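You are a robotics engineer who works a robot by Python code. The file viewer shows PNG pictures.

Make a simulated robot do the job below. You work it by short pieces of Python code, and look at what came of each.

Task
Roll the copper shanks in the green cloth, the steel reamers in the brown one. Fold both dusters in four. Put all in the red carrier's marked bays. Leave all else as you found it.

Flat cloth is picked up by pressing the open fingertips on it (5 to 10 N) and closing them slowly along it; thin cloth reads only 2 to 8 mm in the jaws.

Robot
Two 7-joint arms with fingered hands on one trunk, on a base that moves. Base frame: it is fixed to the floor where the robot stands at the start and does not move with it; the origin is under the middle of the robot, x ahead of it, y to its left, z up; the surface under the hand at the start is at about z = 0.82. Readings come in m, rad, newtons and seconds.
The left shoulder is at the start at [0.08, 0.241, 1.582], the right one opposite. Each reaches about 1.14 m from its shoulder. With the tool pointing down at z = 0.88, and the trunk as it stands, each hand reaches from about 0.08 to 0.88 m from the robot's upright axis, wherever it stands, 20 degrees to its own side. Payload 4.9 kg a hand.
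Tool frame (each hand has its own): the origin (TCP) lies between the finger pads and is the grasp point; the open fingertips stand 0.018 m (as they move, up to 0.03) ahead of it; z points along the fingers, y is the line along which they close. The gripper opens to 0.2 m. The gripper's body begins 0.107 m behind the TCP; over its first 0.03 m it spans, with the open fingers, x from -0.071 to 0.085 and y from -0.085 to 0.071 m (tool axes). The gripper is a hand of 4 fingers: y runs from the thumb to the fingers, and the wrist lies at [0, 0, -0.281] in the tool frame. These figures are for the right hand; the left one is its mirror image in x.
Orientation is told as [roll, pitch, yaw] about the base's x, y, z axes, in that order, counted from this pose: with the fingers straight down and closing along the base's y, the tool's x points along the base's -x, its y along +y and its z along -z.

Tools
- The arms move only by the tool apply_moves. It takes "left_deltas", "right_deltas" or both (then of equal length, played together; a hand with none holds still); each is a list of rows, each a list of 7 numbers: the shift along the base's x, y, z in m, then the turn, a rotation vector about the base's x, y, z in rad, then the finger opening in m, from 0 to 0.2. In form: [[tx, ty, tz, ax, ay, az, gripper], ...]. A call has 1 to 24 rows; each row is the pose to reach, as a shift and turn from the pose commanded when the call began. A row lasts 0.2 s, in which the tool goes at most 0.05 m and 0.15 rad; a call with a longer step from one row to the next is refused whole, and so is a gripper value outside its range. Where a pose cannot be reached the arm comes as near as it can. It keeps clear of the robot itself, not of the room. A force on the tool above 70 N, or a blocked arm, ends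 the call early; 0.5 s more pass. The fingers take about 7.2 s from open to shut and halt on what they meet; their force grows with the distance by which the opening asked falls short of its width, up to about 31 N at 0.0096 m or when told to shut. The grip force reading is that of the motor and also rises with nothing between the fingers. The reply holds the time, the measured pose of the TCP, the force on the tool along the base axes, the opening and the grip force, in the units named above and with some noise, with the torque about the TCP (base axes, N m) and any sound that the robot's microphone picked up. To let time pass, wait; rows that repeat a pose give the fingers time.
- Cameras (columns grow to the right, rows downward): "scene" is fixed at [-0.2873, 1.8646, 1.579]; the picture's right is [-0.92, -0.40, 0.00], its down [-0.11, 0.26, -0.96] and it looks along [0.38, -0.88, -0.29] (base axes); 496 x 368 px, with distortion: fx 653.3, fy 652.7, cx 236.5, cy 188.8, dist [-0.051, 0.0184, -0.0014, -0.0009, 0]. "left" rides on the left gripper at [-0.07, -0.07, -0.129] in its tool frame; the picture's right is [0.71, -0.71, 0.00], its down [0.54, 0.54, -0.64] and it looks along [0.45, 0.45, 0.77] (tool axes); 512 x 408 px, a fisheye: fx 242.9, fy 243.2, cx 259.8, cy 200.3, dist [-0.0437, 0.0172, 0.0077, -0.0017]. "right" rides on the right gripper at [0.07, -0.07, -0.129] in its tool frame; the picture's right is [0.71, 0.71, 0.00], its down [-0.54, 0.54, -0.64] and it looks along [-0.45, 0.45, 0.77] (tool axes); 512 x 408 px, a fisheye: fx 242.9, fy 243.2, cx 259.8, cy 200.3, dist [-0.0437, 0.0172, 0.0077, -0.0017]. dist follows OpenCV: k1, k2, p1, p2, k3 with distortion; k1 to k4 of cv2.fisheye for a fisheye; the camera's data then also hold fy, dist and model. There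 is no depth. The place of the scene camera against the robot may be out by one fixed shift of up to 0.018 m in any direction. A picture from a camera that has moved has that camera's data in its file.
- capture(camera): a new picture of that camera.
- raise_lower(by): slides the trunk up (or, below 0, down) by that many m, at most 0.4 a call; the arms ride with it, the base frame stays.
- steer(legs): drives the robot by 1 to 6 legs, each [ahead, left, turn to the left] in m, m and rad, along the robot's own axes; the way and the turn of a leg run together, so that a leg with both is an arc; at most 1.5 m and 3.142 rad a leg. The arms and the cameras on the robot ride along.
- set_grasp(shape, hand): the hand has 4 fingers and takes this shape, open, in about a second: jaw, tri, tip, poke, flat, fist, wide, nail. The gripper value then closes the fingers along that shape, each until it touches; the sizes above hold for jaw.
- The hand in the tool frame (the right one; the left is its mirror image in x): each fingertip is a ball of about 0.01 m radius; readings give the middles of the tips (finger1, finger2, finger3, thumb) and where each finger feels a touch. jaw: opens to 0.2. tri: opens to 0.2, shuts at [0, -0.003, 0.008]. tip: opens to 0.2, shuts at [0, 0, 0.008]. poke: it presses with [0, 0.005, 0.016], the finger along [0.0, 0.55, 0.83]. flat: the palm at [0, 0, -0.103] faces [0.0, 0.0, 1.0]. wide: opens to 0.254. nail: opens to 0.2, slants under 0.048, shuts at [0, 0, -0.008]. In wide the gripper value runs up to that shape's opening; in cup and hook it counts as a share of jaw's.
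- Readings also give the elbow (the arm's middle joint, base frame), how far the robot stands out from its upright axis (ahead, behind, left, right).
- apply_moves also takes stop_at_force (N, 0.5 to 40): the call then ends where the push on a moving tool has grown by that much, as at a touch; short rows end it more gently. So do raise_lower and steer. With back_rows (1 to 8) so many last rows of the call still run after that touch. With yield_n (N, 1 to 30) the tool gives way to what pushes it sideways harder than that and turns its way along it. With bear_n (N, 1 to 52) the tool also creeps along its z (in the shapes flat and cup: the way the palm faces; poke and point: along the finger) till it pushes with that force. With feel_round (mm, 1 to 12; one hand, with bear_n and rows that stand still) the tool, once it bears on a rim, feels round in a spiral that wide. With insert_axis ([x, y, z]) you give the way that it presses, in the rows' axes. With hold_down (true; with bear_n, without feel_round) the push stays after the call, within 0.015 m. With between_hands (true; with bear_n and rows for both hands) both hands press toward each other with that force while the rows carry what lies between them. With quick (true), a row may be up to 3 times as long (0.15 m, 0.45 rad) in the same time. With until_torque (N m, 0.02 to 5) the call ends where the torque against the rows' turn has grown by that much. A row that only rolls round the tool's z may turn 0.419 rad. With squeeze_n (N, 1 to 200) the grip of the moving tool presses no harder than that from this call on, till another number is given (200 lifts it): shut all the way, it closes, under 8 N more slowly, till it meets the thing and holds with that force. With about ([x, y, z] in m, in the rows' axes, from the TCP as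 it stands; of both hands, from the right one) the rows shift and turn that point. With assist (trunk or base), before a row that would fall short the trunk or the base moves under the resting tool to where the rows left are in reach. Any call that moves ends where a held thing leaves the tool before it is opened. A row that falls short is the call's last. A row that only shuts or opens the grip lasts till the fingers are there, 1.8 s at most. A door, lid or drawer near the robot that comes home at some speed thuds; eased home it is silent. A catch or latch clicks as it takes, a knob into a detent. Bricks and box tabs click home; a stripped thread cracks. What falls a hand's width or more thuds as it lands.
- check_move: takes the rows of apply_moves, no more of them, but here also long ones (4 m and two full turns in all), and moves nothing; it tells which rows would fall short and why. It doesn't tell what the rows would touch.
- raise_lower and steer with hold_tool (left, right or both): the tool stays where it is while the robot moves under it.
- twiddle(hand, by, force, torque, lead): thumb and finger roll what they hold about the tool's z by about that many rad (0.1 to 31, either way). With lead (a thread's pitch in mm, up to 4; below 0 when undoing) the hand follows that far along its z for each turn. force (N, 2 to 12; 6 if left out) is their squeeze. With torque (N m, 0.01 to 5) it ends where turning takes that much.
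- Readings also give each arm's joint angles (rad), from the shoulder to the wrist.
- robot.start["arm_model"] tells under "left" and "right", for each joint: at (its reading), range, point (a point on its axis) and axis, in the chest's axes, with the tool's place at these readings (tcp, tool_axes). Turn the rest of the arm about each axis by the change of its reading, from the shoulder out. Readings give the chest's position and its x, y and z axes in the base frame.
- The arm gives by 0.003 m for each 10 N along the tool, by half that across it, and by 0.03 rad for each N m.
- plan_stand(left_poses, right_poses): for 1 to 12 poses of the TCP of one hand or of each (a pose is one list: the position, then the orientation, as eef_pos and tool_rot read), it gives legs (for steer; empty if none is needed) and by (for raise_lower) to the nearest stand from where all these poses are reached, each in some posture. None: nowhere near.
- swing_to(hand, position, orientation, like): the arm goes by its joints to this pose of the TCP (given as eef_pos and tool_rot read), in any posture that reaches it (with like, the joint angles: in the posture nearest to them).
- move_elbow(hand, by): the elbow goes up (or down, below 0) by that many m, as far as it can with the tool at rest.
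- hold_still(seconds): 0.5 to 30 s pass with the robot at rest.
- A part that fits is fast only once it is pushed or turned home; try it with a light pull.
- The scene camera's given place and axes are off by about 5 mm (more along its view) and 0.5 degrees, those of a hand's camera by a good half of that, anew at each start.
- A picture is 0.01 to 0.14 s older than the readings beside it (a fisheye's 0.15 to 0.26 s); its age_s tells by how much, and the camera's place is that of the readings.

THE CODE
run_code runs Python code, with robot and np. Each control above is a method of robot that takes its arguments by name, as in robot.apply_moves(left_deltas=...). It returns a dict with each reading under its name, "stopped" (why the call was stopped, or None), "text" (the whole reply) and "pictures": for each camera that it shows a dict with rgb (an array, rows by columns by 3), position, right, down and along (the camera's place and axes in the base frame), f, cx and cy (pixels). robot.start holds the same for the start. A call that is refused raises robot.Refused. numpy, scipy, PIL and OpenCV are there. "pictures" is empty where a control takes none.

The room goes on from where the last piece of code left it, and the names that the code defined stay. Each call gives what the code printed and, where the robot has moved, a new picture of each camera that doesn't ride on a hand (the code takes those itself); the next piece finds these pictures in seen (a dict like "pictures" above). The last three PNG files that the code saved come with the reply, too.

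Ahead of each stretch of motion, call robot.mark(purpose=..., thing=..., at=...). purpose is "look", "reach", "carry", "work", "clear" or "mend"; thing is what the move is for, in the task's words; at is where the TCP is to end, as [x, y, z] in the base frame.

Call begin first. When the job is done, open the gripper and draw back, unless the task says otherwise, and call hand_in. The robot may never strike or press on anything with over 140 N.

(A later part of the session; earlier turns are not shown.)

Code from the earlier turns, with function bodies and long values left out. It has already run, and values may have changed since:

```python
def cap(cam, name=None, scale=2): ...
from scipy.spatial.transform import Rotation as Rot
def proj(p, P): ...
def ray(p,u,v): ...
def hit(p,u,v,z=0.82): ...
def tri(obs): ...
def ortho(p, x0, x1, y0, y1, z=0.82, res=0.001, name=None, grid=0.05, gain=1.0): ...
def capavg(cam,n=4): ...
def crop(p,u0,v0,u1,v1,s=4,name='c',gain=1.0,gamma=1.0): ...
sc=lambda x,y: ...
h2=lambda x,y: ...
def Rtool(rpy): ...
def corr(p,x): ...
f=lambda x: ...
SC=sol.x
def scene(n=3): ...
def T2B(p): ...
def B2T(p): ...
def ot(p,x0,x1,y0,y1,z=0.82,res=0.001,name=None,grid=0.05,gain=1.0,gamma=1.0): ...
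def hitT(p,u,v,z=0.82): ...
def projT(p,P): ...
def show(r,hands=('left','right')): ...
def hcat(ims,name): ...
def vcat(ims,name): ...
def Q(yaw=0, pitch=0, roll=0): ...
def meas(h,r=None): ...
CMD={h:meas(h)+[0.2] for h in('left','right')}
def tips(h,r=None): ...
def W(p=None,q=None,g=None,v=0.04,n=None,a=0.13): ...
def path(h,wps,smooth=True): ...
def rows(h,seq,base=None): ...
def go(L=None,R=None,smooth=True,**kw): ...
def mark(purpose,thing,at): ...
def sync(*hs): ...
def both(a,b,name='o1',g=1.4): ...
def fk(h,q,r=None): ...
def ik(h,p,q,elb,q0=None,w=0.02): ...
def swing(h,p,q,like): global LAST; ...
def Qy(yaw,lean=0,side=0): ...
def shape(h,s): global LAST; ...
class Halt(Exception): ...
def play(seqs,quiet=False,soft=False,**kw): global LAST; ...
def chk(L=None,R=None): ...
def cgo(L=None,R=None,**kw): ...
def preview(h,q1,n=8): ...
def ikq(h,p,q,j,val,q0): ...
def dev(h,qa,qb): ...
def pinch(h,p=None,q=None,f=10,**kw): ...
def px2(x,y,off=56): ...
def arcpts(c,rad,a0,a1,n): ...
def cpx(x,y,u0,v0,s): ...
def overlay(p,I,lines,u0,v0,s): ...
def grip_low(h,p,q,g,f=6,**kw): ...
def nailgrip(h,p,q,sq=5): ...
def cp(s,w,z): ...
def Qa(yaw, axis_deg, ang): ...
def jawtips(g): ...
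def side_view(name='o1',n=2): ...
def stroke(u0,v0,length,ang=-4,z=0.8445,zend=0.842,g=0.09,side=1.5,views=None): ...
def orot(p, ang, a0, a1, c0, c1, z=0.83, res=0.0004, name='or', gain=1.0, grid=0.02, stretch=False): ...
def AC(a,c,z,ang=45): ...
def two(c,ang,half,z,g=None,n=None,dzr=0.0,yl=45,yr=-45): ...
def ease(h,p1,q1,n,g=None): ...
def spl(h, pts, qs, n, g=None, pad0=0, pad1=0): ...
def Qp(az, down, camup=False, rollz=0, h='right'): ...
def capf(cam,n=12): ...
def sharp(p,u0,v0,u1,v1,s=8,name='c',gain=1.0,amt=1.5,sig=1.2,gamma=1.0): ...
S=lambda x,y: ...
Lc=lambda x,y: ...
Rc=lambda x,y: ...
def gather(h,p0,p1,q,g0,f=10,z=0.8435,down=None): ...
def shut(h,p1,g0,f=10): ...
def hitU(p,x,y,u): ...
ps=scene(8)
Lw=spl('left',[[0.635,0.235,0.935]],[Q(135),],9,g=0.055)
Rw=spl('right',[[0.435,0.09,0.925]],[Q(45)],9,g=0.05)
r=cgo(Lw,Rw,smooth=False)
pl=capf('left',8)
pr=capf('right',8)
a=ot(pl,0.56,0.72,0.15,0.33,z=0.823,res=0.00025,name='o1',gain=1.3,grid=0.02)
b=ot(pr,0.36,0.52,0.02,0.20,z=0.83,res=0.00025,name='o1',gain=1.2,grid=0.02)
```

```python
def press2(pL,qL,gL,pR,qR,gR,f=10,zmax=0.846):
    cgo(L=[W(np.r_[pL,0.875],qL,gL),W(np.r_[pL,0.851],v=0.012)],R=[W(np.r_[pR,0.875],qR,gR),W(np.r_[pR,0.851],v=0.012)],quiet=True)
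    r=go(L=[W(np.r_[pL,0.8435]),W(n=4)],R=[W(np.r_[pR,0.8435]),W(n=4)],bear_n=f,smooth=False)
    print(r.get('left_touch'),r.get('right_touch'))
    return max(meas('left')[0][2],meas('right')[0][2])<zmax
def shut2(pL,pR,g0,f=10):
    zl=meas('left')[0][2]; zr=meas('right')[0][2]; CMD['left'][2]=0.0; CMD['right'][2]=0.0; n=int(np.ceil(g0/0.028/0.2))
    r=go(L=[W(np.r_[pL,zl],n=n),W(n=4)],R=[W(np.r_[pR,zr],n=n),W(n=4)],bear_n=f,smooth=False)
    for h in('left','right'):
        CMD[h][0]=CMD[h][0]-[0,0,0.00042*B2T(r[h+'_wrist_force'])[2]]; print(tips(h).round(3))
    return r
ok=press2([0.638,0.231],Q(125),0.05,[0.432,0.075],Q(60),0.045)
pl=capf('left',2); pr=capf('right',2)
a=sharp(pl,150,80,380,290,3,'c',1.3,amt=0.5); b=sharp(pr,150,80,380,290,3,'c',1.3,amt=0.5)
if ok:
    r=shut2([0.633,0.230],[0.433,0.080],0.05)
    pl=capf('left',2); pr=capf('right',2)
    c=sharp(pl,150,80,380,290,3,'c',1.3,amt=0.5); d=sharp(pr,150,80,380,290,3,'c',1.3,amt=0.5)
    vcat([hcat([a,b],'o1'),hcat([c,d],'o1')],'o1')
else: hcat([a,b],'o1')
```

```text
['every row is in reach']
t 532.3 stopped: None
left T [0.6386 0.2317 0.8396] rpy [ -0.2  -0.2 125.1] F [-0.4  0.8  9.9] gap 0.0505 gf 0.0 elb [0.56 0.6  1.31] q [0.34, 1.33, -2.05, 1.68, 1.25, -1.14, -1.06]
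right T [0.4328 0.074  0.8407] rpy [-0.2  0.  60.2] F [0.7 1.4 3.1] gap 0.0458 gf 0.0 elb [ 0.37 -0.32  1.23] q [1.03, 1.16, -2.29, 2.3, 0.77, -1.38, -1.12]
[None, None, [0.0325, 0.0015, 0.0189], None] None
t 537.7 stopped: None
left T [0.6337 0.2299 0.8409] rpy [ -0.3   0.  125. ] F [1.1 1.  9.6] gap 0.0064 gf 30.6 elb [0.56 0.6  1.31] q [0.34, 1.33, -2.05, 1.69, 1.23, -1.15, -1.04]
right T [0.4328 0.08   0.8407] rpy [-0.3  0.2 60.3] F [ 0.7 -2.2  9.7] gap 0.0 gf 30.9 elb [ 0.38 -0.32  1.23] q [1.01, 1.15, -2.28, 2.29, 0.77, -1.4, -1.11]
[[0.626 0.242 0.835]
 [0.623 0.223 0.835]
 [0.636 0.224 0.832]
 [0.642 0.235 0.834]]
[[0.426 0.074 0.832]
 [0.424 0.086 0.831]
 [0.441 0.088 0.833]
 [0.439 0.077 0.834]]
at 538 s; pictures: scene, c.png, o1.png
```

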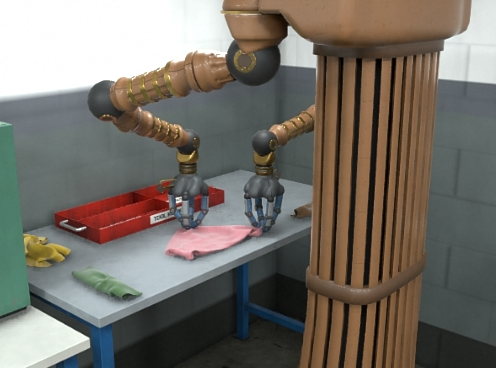

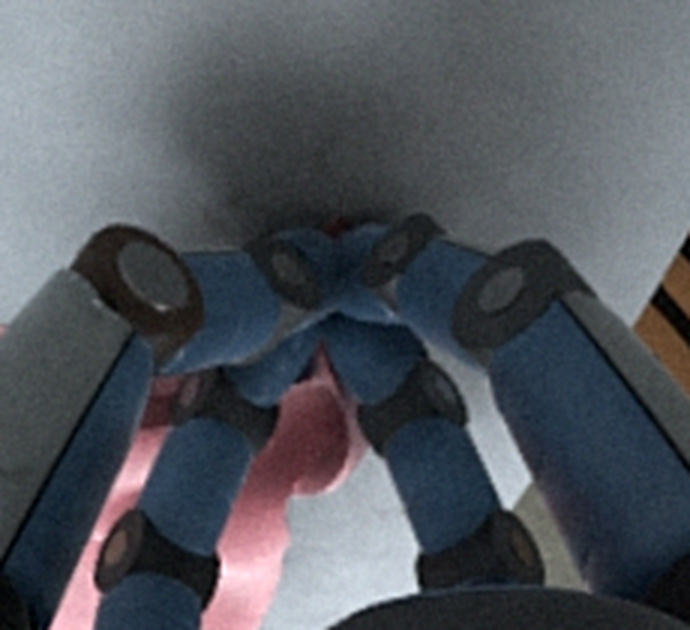

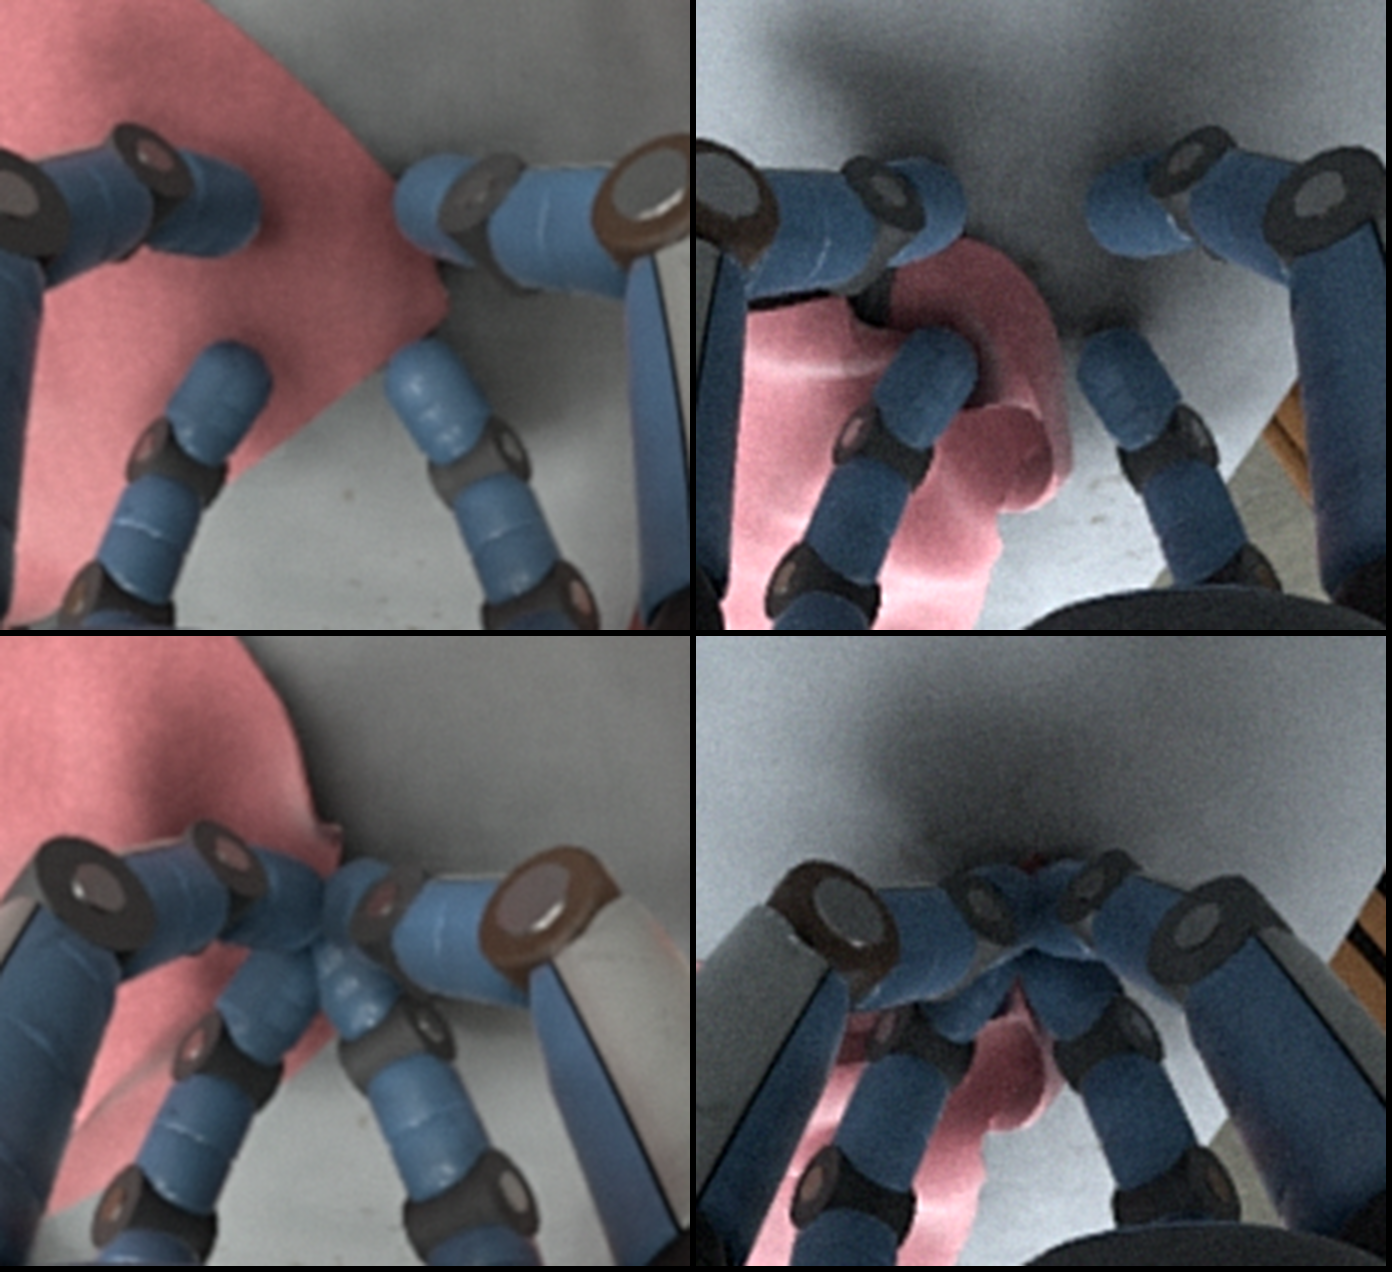

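```python
def pair(c,ang,half,z,pitch=0,lean=0,yl=None,yr=None):
    e=np.array([np.cos(np.radians(ang)),np.sin(np.radians(ang))]); c=np.array(c)
    qL=Rot.from_rotvec([0,np.radians(pitch),0])*Qa(ang+yl,ang+90,lean); qR=Rot.from_rotvec([0,np.radians(pitch),0])*Qa(ang+yr,ang-90,lean)
    return np.r_[c+half*e,z],qL,np.r_[c-half*e,z],qR
def pspl(keys,n,yl,yr,g=None):
    K=[pair(*k,yl=yl,yr=yr) for k in keys]
    return spl('left',[k[0] for k in K],[k[1] for k in K],n,g),spl('right',[k[2] for k in K],[k[3] for k in K],n,g)
mark('work','pink duster',[0.56,0.375,1.16])
YL,YR=80,10
Lw,Rw=pspl([((0.53,0.16),39,0.123,0.90,0,0),((0.53,0.20),60,0.123,1.03,0,4),((0.55,0.25),90,0.125,1.16,0,8)],16,YL,YR)
r=cgo(Lw,Rw,smooth=False,soft=True)
ps=scene(1)
a=crop(ps,150,80,280,260,6,'sc',1.0)
```

```text
['every row is in reach']
t 542.0 stopped: None
left T [0.5488 0.3753 1.1591] rpy [  7.8   1.5 170. ] F [ 0.2  0.8 -0.4] gap 0.0061 gf 30.9 elb [0.44 0.81 1.48] q [0.92, 1.69, -1.61, 2.35, 1.64, -1.32, -0.32]
right T [0.5502 0.1249 1.1612] rpy [-1.3 -7.9 99.9] F [ 0.2  0.5 -0.1] gap 0.0 gf 31.3 elb [ 0.45 -0.32  1.4 ] q [0.89, 1.5, -1.51, 2.34, 1.58, -1.53, -1.87]
at 542 s; pictures: scene, sc.png
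```

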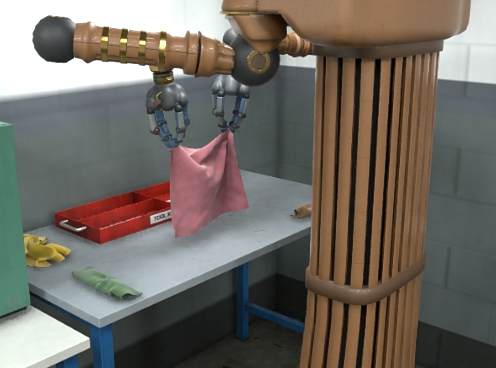

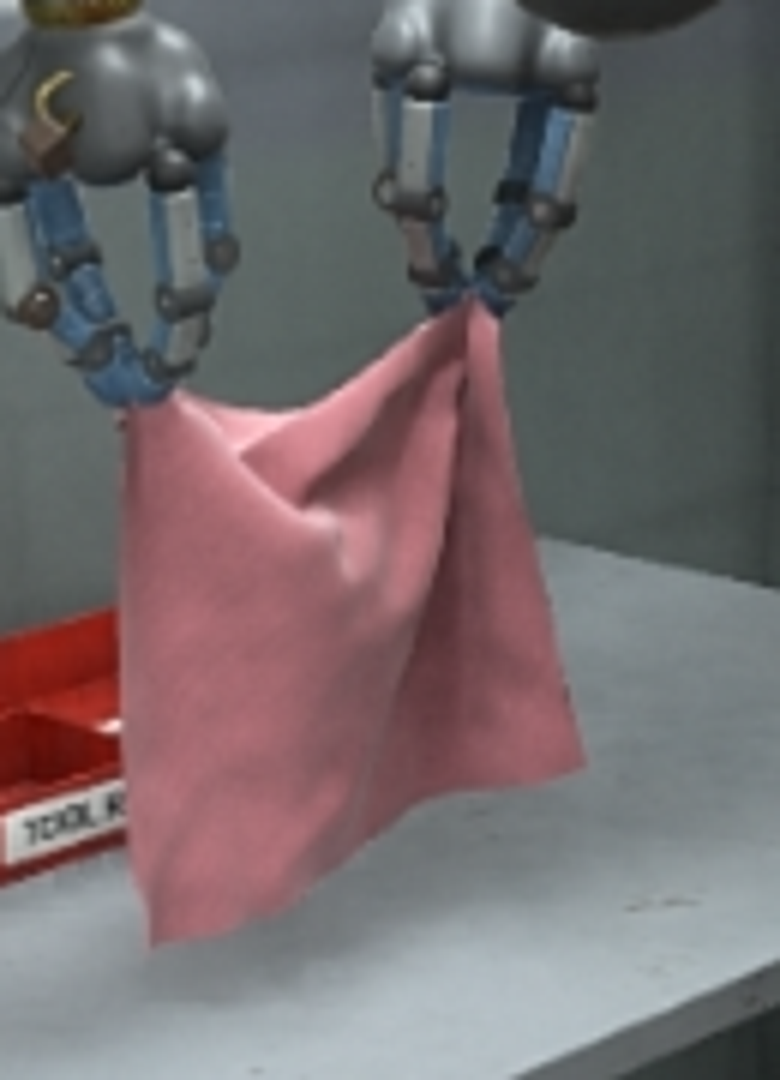

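```python
Lw1,Rw1=pspl([((0.46,0.25),90,0.134,1.16,10,6),((0.39,0.25),90,0.137,1.145,20,4)],9,YL,YR)
r=cgo(Lw1,Rw1,smooth=False,soft=True)
ps=scene(1); a=crop(ps,170,80,300,280,4,'sc',1.0)
if not r['stopped']:
    Lw,Rw=pspl([((0.41,0.25),90,0.137,1.10,18,4),((0.53,0.25),90,0.137,0.99,5,4),((0.62,0.25),90,0.137,0.91,-3,3),((0.685,0.25),90,0.137,0.858,-8,2)],18,YL,YR)
    r=cgo(Lw,Rw,smooth=False,soft=True)
ps=scene(2); pl=capavg('left',1); pr=capavg('right',1)
b=crop(ps,125,160,275,285,6,'sc',1.0); hcat([a,b],'sc')
both(pl,pr,'bb',1.3)
```

```text
['every row is in reach']
t 546.5 stopped: None
left T [0.3893 0.3875 1.1446] rpy [  7.5 -19.1 169.5] F [-0.4  2.  -0.6] gap 0.0061 gf 31.2 elb [0.44 0.82 1.46] q [0.92, 1.65, -1.68, 2.5, 1.89, -1.38, -0.21]
right T [0.3895 0.1133 1.146 ] rpy [19.5 -7.  97.7] F [ 0.6  0.9 -0.2] gap 0.0 gf 31.1 elb [ 0.45 -0.32  1.38] q [0.9, 1.46, -1.59, 2.49, 1.84, -1.57, -1.7]
['every row is in reach']
t 550.9 stopped: None
left T [0.683  0.3874 0.8577] rpy [  0.6   8.1 169.7] F [-0.2  1.7 -0.9] gap 0.0061 gf 30.9 elb [0.49 0.74 1.32] q [0.71, 1.36, -2.08, 1.84, 1.06, -1.08, -0.42]
right T [0.6849 0.1131 0.8595] rpy [ -8.1  -0.7 100. ] F [-2.1 -1.7  0.5] gap 0.0 gf 31.6 elb [ 0.47 -0.25  1.27] q [0.75, 1.23, -1.97, 1.84, 0.99, -1.22, -2.06]
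at 551 s; pictures: scene, sc.png, bb.png
```

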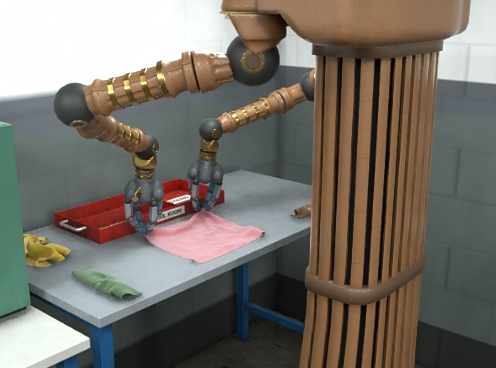

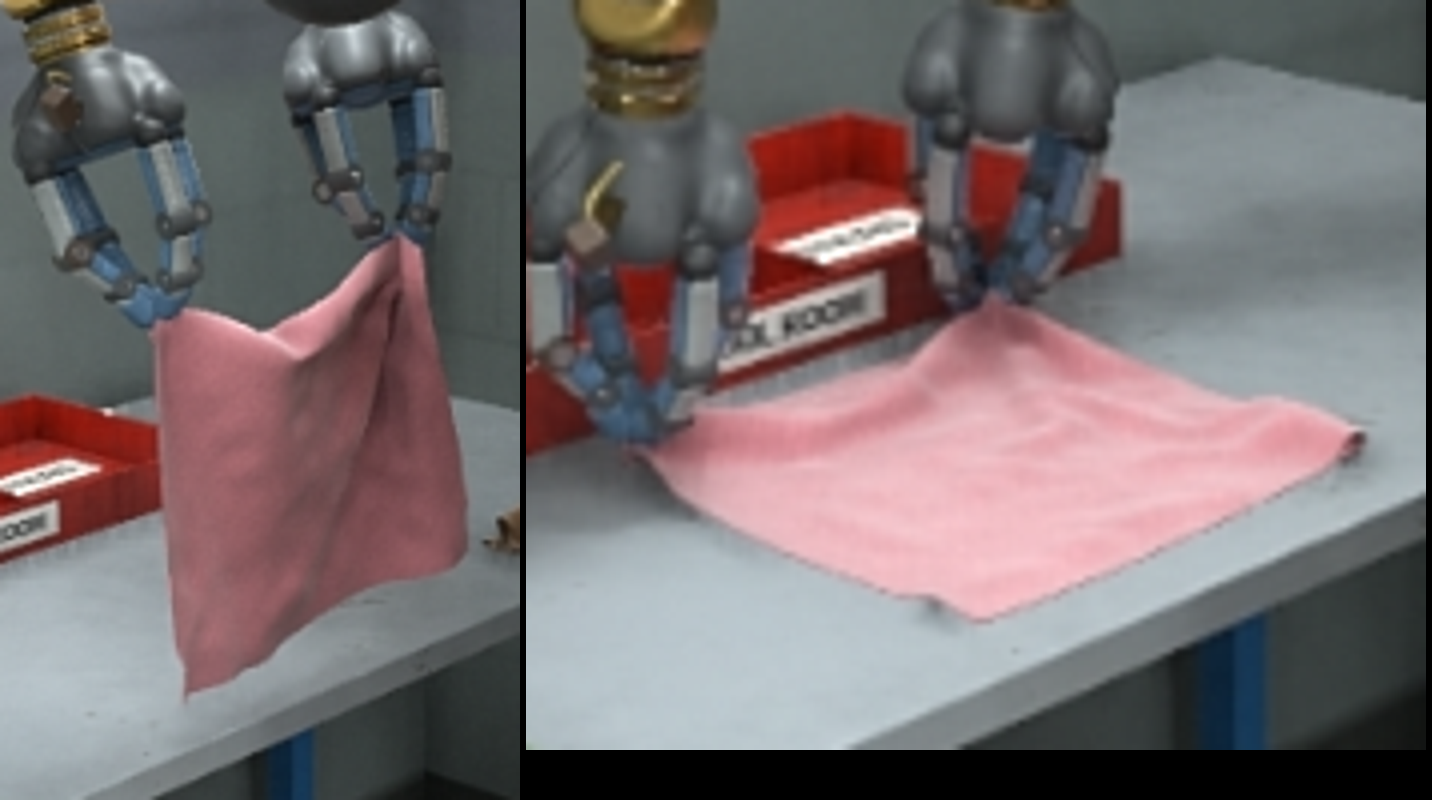

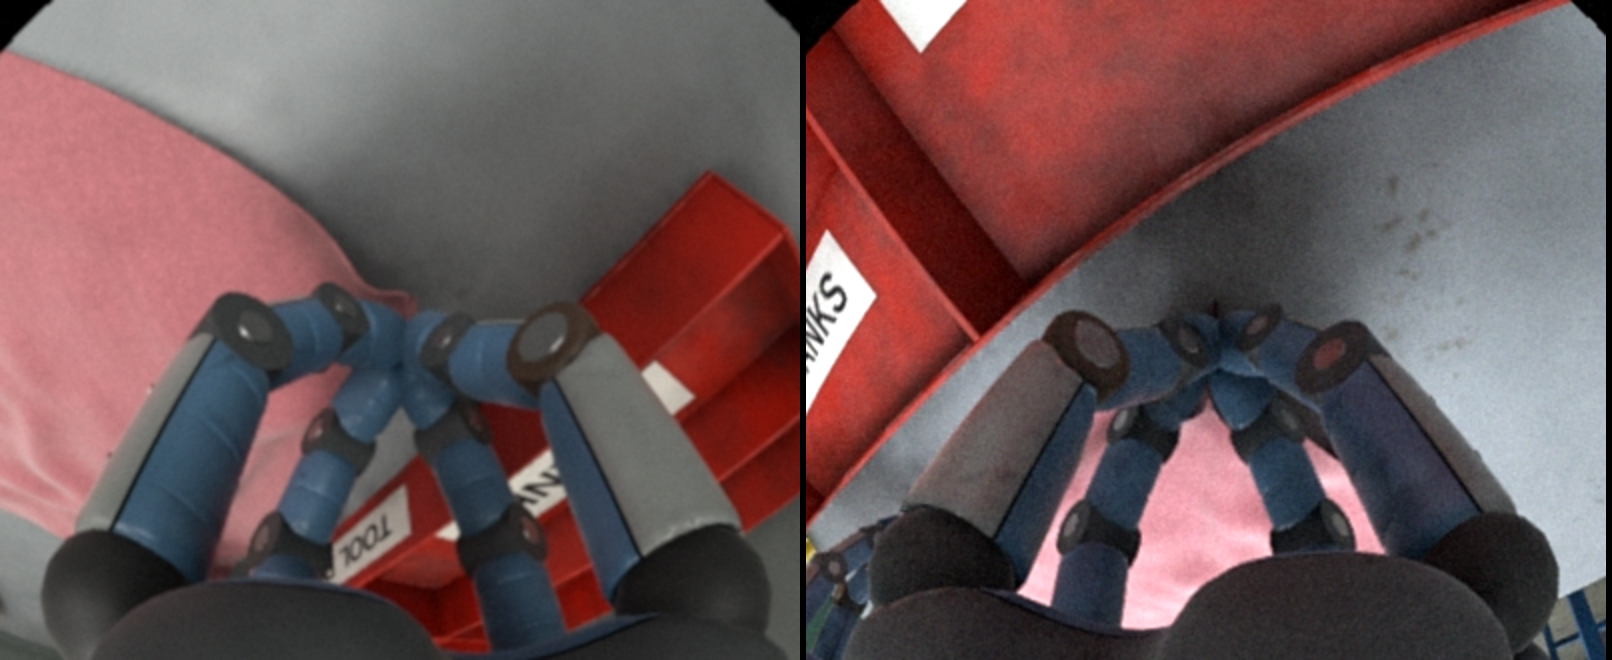

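```python
pss=capf('scene',8); ps=corr(pss,SC)
ot(ps,0.34,0.76,0.03,0.46,z=0.822,res=0.0004,name='o1',grid=0.05)
sharp(pss,140,195,275,270,9,'sc',1.0,amt=0.8)
pl=capf('left',3); pr=capf('right',3)
a=ot(pl,0.34,0.76,0.03,0.46,z=0.822,res=0.0006,name='o2',grid=0.05,gain=1.3); b=ot(pr,0.34,0.76,0.03,0.46,z=0.822,res=0.0006,name='o2',grid=0.05,gain=1.2); hcat([a,b],'o2')
```

```text
at 551 s; pictures: o1.png, sc.png, o2.png
```

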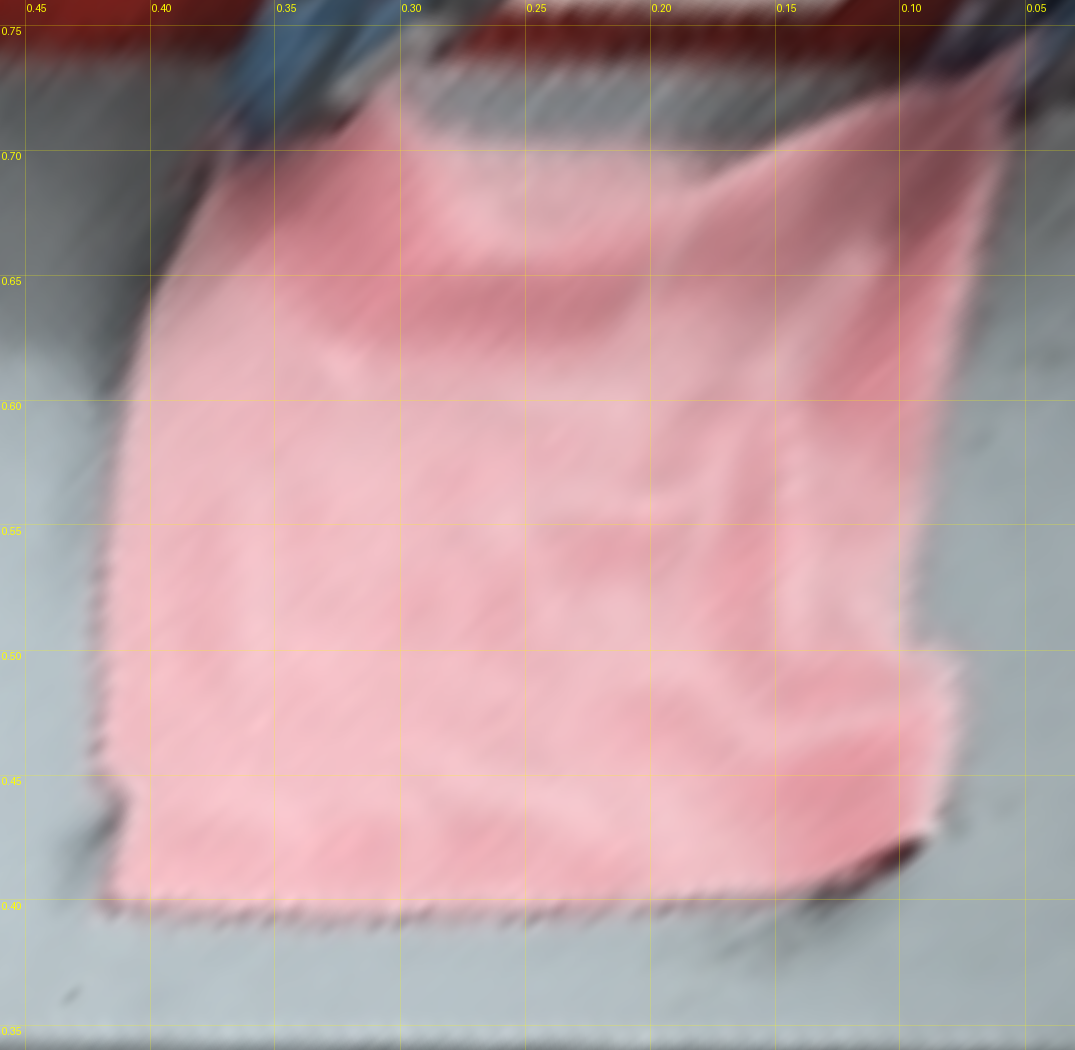

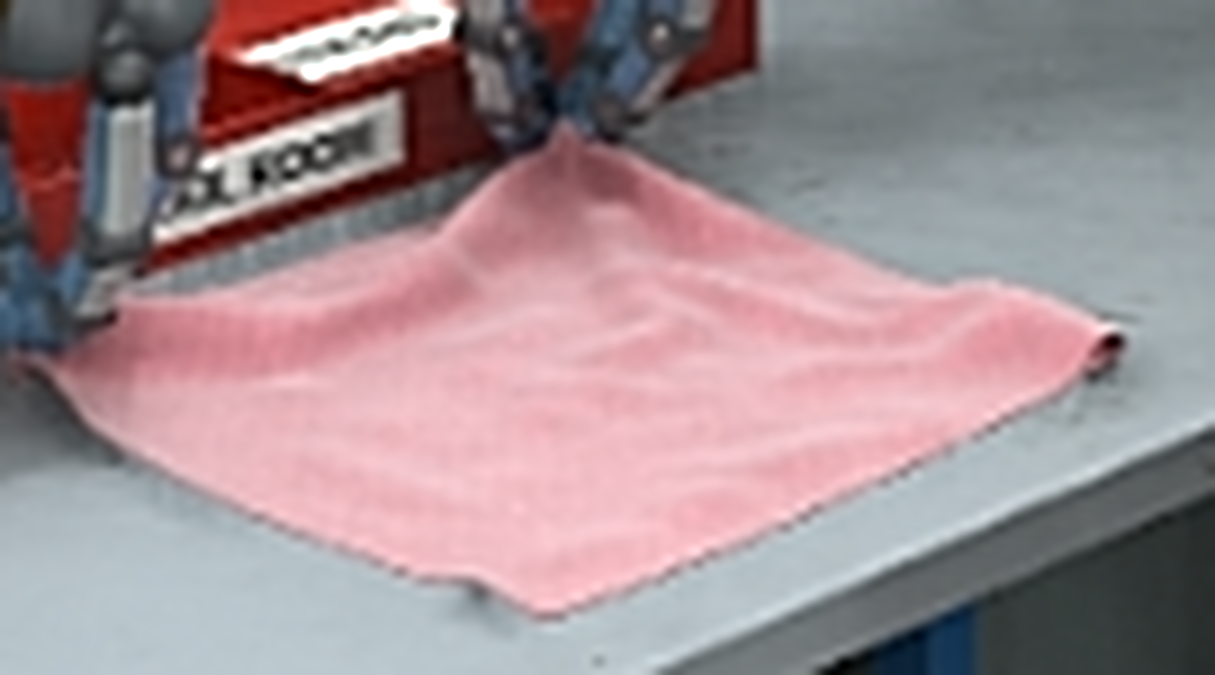

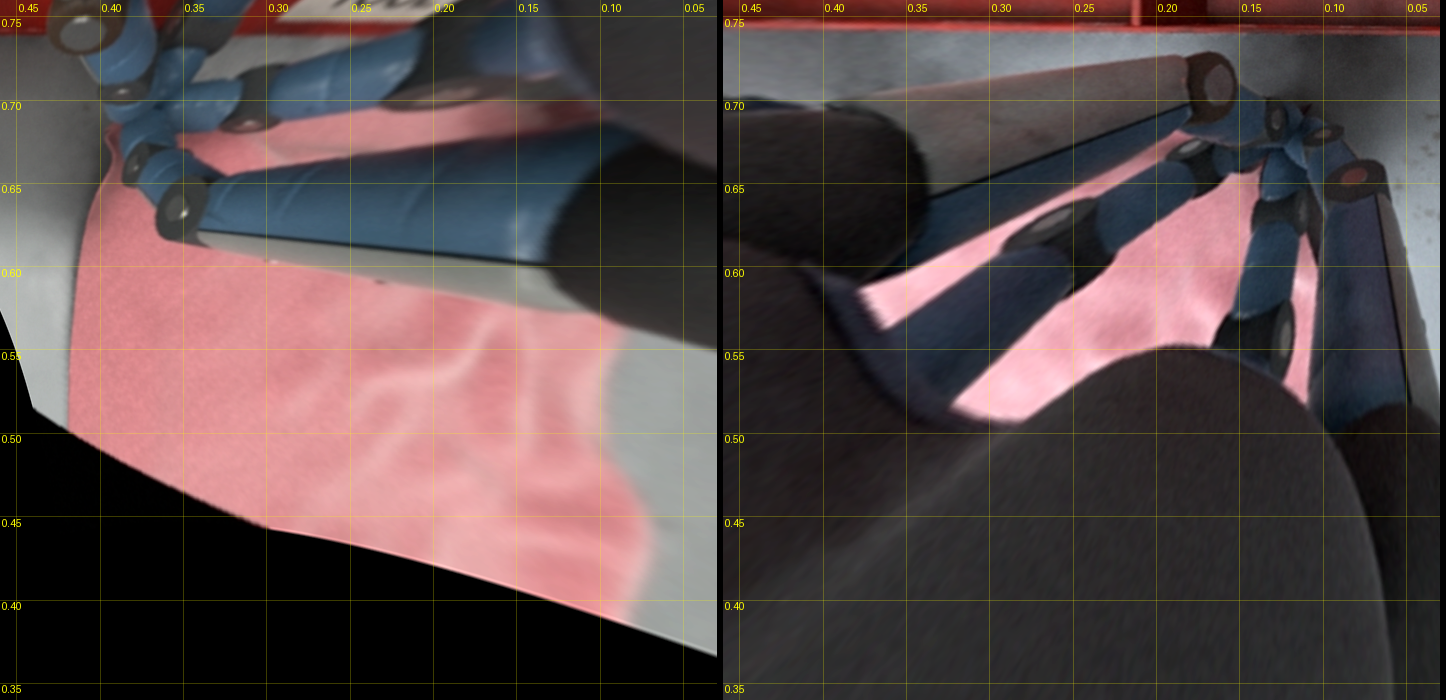

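```python
mark('work','pink duster, first fold',[0.42,0.39,0.852])
Lw,Rw=pspl([((0.645,0.25),90,0.139,0.915,-15,2),((0.56,0.25),90,0.141,0.945,-25,2),((0.485,0.25),90,0.141,0.915,-35,2),((0.445,0.25),90,0.141,0.878,-40,2)],16,YL,YR)
r=cgo(Lw,Rw,smooth=False,soft=True)
pss=capf('scene',2); ps=corr(pss,SC)
sharp(pss,150,190,290,275,9,'sc',1.0,amt=0.5)
pl=capf('left',1); pr=capf('right',1); both(pl,pr,'bb',1.3)
```

```text
['right hand would fall short: row 14, 15, 16 (row 14: joint 3 at its end (1 is at the shoulder); short by 0.014 m and 0.017 rad; another posture of the arm reaches the last pose; with assist the robot looks for a place from which the rows are in reach)']
Traceback (most recent call last):
  File "code143", line 3, in <module>
    r=cgo(Lw,Rw,smooth=False,soft=True)
  File "code33", line 32, in cgo
    if not chk(L,R): raise Halt('check failed')
                     ^^^^^^^^^^^^^^^^^^^^^^^^^^
Halt: check failed
at 551 s; pictures: scene
```

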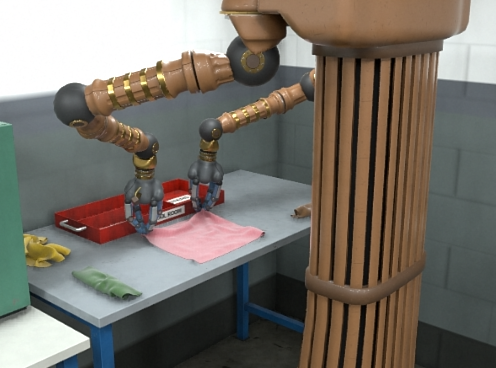

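```python
for pit,ln in((-32,10),(-28,8),(-22,5),(-15,5)):
    keys=[((0.645,0.25),90,0.139,0.915,-12,3),((0.56,0.25),90,0.141,0.945,0.65*pit,0.5*ln+1),((0.485,0.25),90,0.141,0.915,0.9*pit,ln),((0.445,0.25),90,0.141,0.878,pit,ln)]
    if chk(*pspl(keys+[((0.412,0.25),90,0.141,0.85,pit,ln)],20,YL,YR)): break
print(pit,ln)
Lw,Rw=pspl(keys,16,YL,YR)
r=cgo(Lw,Rw,smooth=False,soft=True)
pss=capf('scene',2); ps=corr(pss,SC)
sharp(pss,150,190,290,275,9,'sc',1.0,amt=0.5)
pl=capf('left',1); pr=capf('right',1); both(pl,pr,'bb',1.3)
```

```text
['right hand would fall short: row 16, 17, 18, 19, 20 (row 16: joint 3 at its end (1 is at the shoulder); short by 0.02 m and 0.017 rad; another posture of the arm reaches the last pose; with assist the robot looks for a place from which the rows are in reach)']
['right hand would fall short: row 17, 18, 19, 20 (row 17: joint 3 at its end (1 is at the shoulder); short by 0.014 m and 0.0 rad; another posture of the arm reaches the last pose; with assist the robot looks for a place from which the rows are in reach)']
['every row is in reach']
-22 5
['every row is in reach']
t 554.8 stopped: None
left T [0.4438 0.3917 0.8773] rpy [  0.6  22.4 169.3] F [-0.8 -0.4 -1.4] gap 0.0061 gf 30.8 elb [0.4  0.81 1.25] q [0.96, 1.24, -2.48, 2.48, 0.23, -1.39, 0.11]
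right T [0.4443 0.1095 0.8791] rpy [-22.3  -1.2 100.9] F [-0.5 -0.2  1.2] gap 0.0 gf 30.9 elb [ 0.36 -0.32  1.22] q [1.04, 1.15, -2.45, 2.48, 0.23, -1.42, -1.58]
at 555 s; pictures: scene, sc.png, bb.png
```

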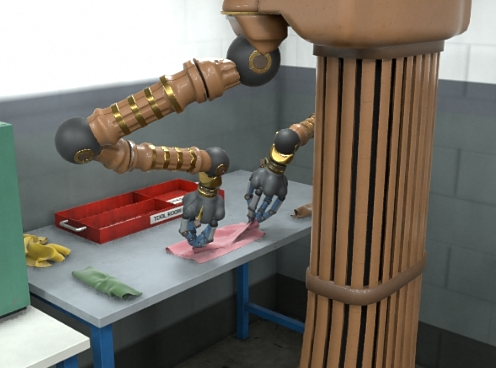

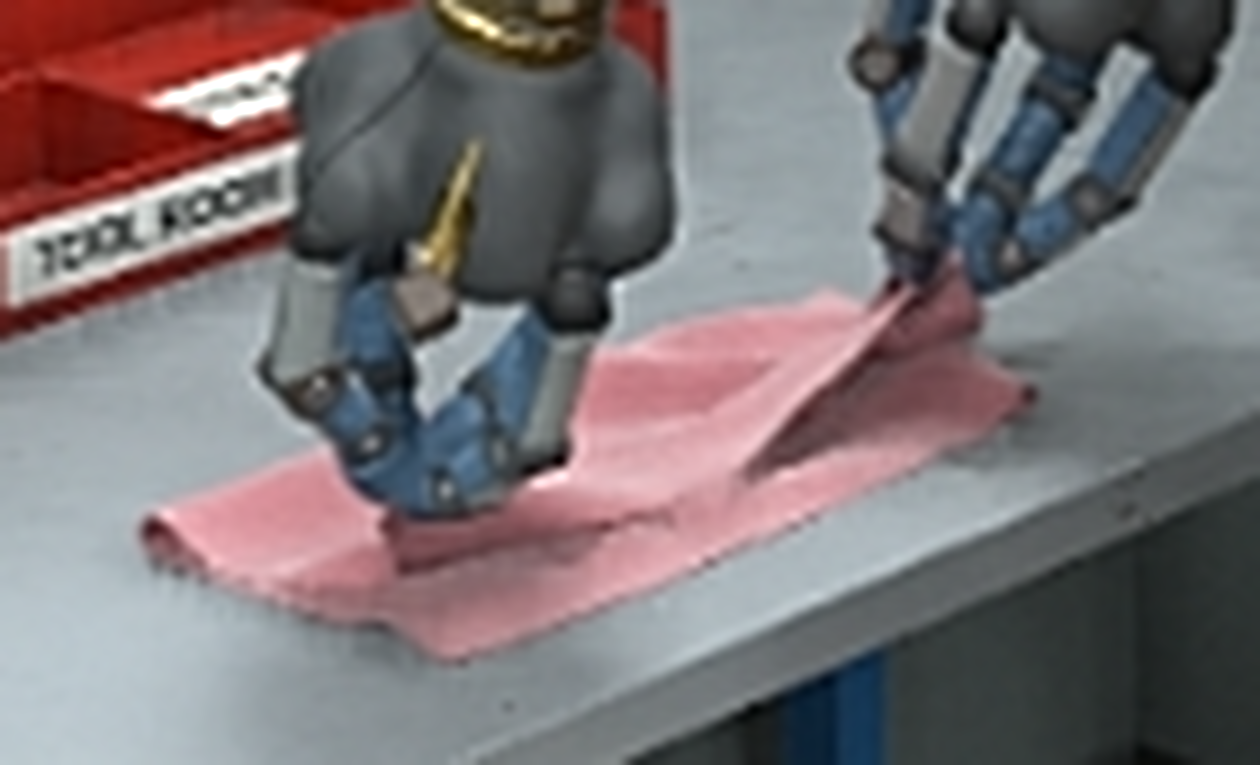

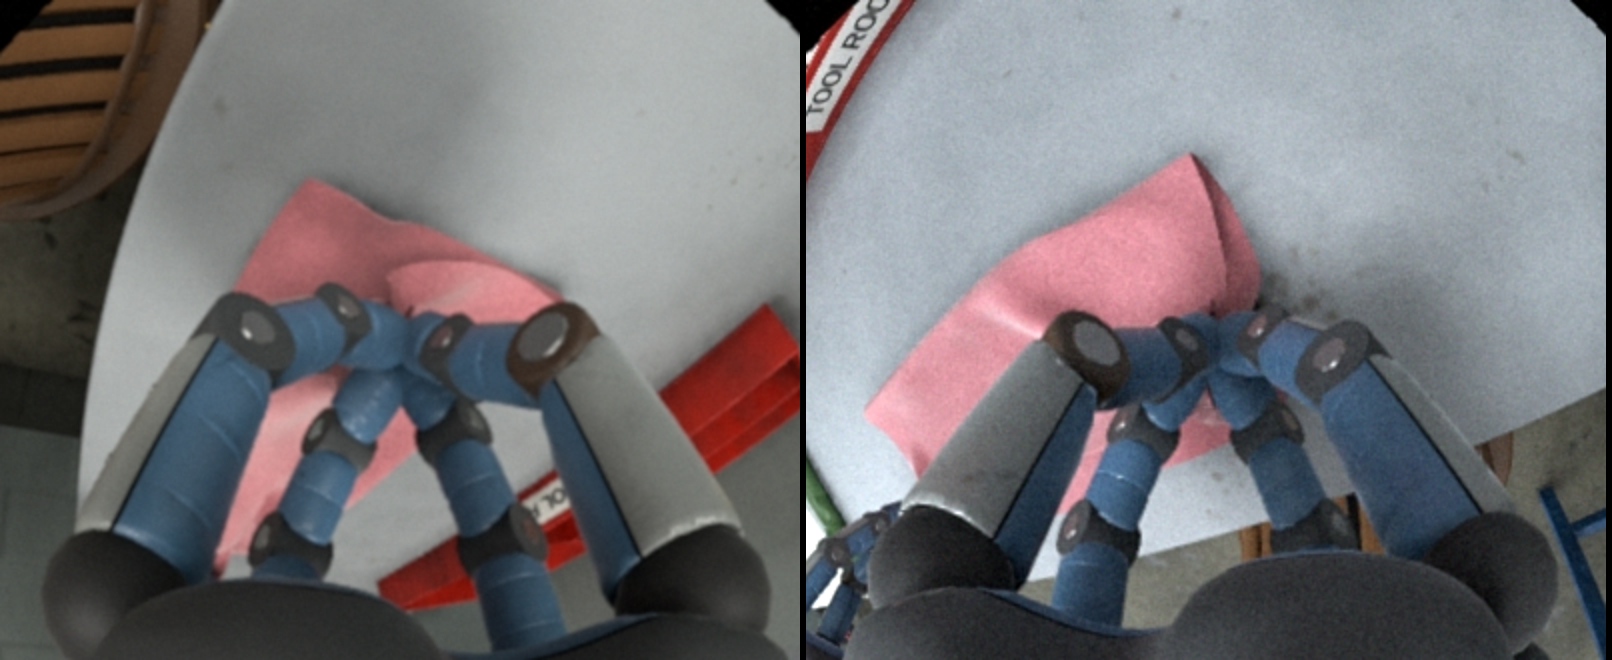

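```python
Lw,Rw=pspl([((0.44,0.258),90,0.149,0.892,-22,5)],6,YL,YR)
r=cgo(Lw,Rw,smooth=False,soft=True)
pss=capf('scene',2); ps=corr(pss,SC)
sharp(pss,150,190,290,275,9,'sc',1.0,amt=0.5)
pl=capf('left',1); pr=capf('right',1); both(pl,pr,'bb',1.3)
```

```text
['every row is in reach']
t 556.3 stopped: None
left T [0.4388 0.4072 0.8917] rpy [  0.7  22.4 169.3] F [-0.7 -0.5  0.2] gap 0.0061 gf 31.5 elb [0.39 0.82 1.27] q [0.99, 1.28, -2.49, 2.52, 0.24, -1.38, 0.11]
right T [0.44   0.1095 0.8932] rpy [-22.4  -1.2 100.9] F [-1.8 -0.4  1. ] gap 0.0 gf 30.9 elb [ 0.37 -0.32  1.22] q [1.03, 1.16, -2.44, 2.51, 0.25, -1.45, -1.57]
at 557 s; pictures: scene, sc.png, bb.png
```

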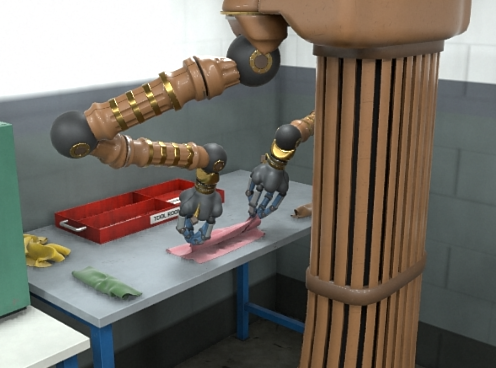

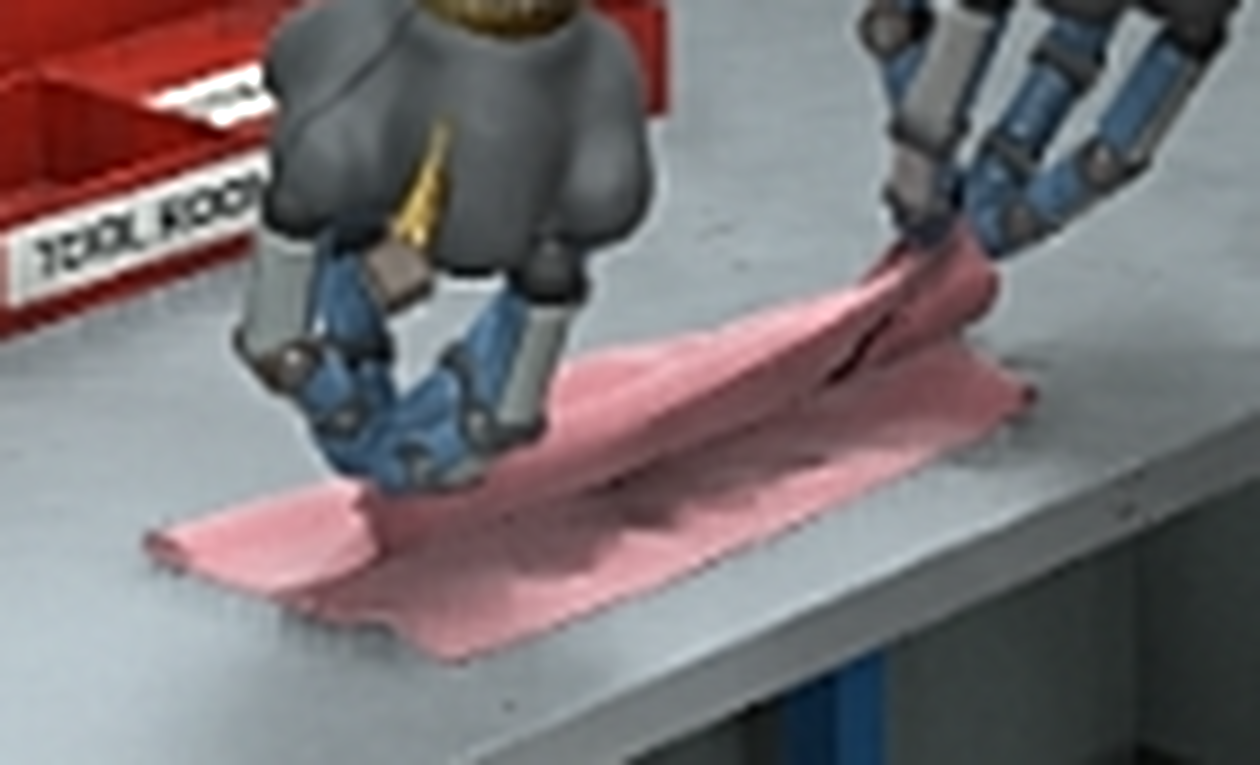

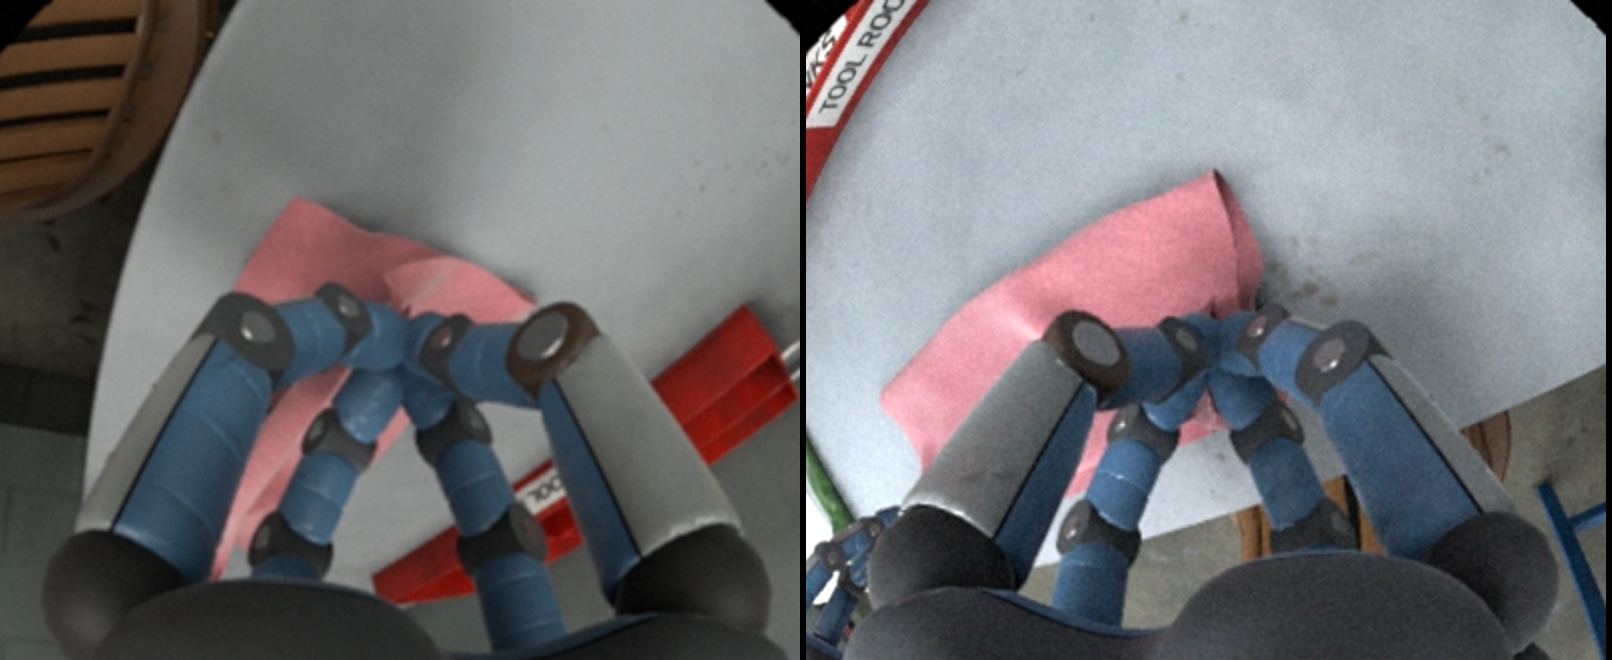

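```python
for pit in(-22,-18,-12):
    Lw,Rw=pspl([((0.415,0.259),90,0.150,0.875,pit,5),((0.398,0.259),90,0.150,0.852,pit,5)],8,YL,YR)
    if chk(Lw,Rw): break
r=cgo(Lw,Rw,smooth=False,soft=True)
pss=capf('scene',4); ps=corr(pss,SC)
sharp(pss,150,190,290,275,9,'sc',1.0,amt=0.5)
pl=capf('left',2); pr=capf('right',2); both(pl,pr,'bb',1.3)
a=ot(pl,0.34,0.62,0.26,0.47,z=0.825,res=0.0004,name='o2',grid=0.02,gain=1.3); b=ot(pr,0.34,0.62,0.05,0.26,z=0.825,res=0.0004,name='o2',grid=0.02,gain=1.2); hcat([a,b],'o2')
```

```text
['left hand would fall short: row 5, 6, 7, 8 (row 5: joint 3 at its end (1 is at the shoulder); short by 0.007 m and 0.0 rad; another posture of the arm reaches the last pose; with assist the robot looks for a place from which the rows are in reach)', 'right hand would fall short: row 7, 8 (row 7: joint 3 at its end (1 is at the shoulder); short by 0.009 m and 0.0 rad; another posture of the arm reaches the last pose; with assist the robot looks for a place from which the rows are in reach)']
['every row is in reach']
['every row is in reach']
t 559.7 stopped: None
left T [0.3984 0.4097 0.8527] rpy [  1.5  18.3 169.5] F [-1.6  0.2  1.5] gap 0.0061 gf 30.9 elb [0.3  0.84 1.2 ] q [1.22, 1.11, -2.56, 2.48, 0.2, -1.39, -0.13]
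right T [0.398  0.1094 0.8537] rpy [-18.3  -1.6 100.7] F [ 0.3 -0.  -0.1] gap 0.0 gf 30.9 elb [ 0.35 -0.32  1.2 ] q [1.05, 1.12, -2.54, 2.47, 0.22, -1.43, -1.56]
at 560 s; pictures: scene, sc.png, bb.png, o2.png
```

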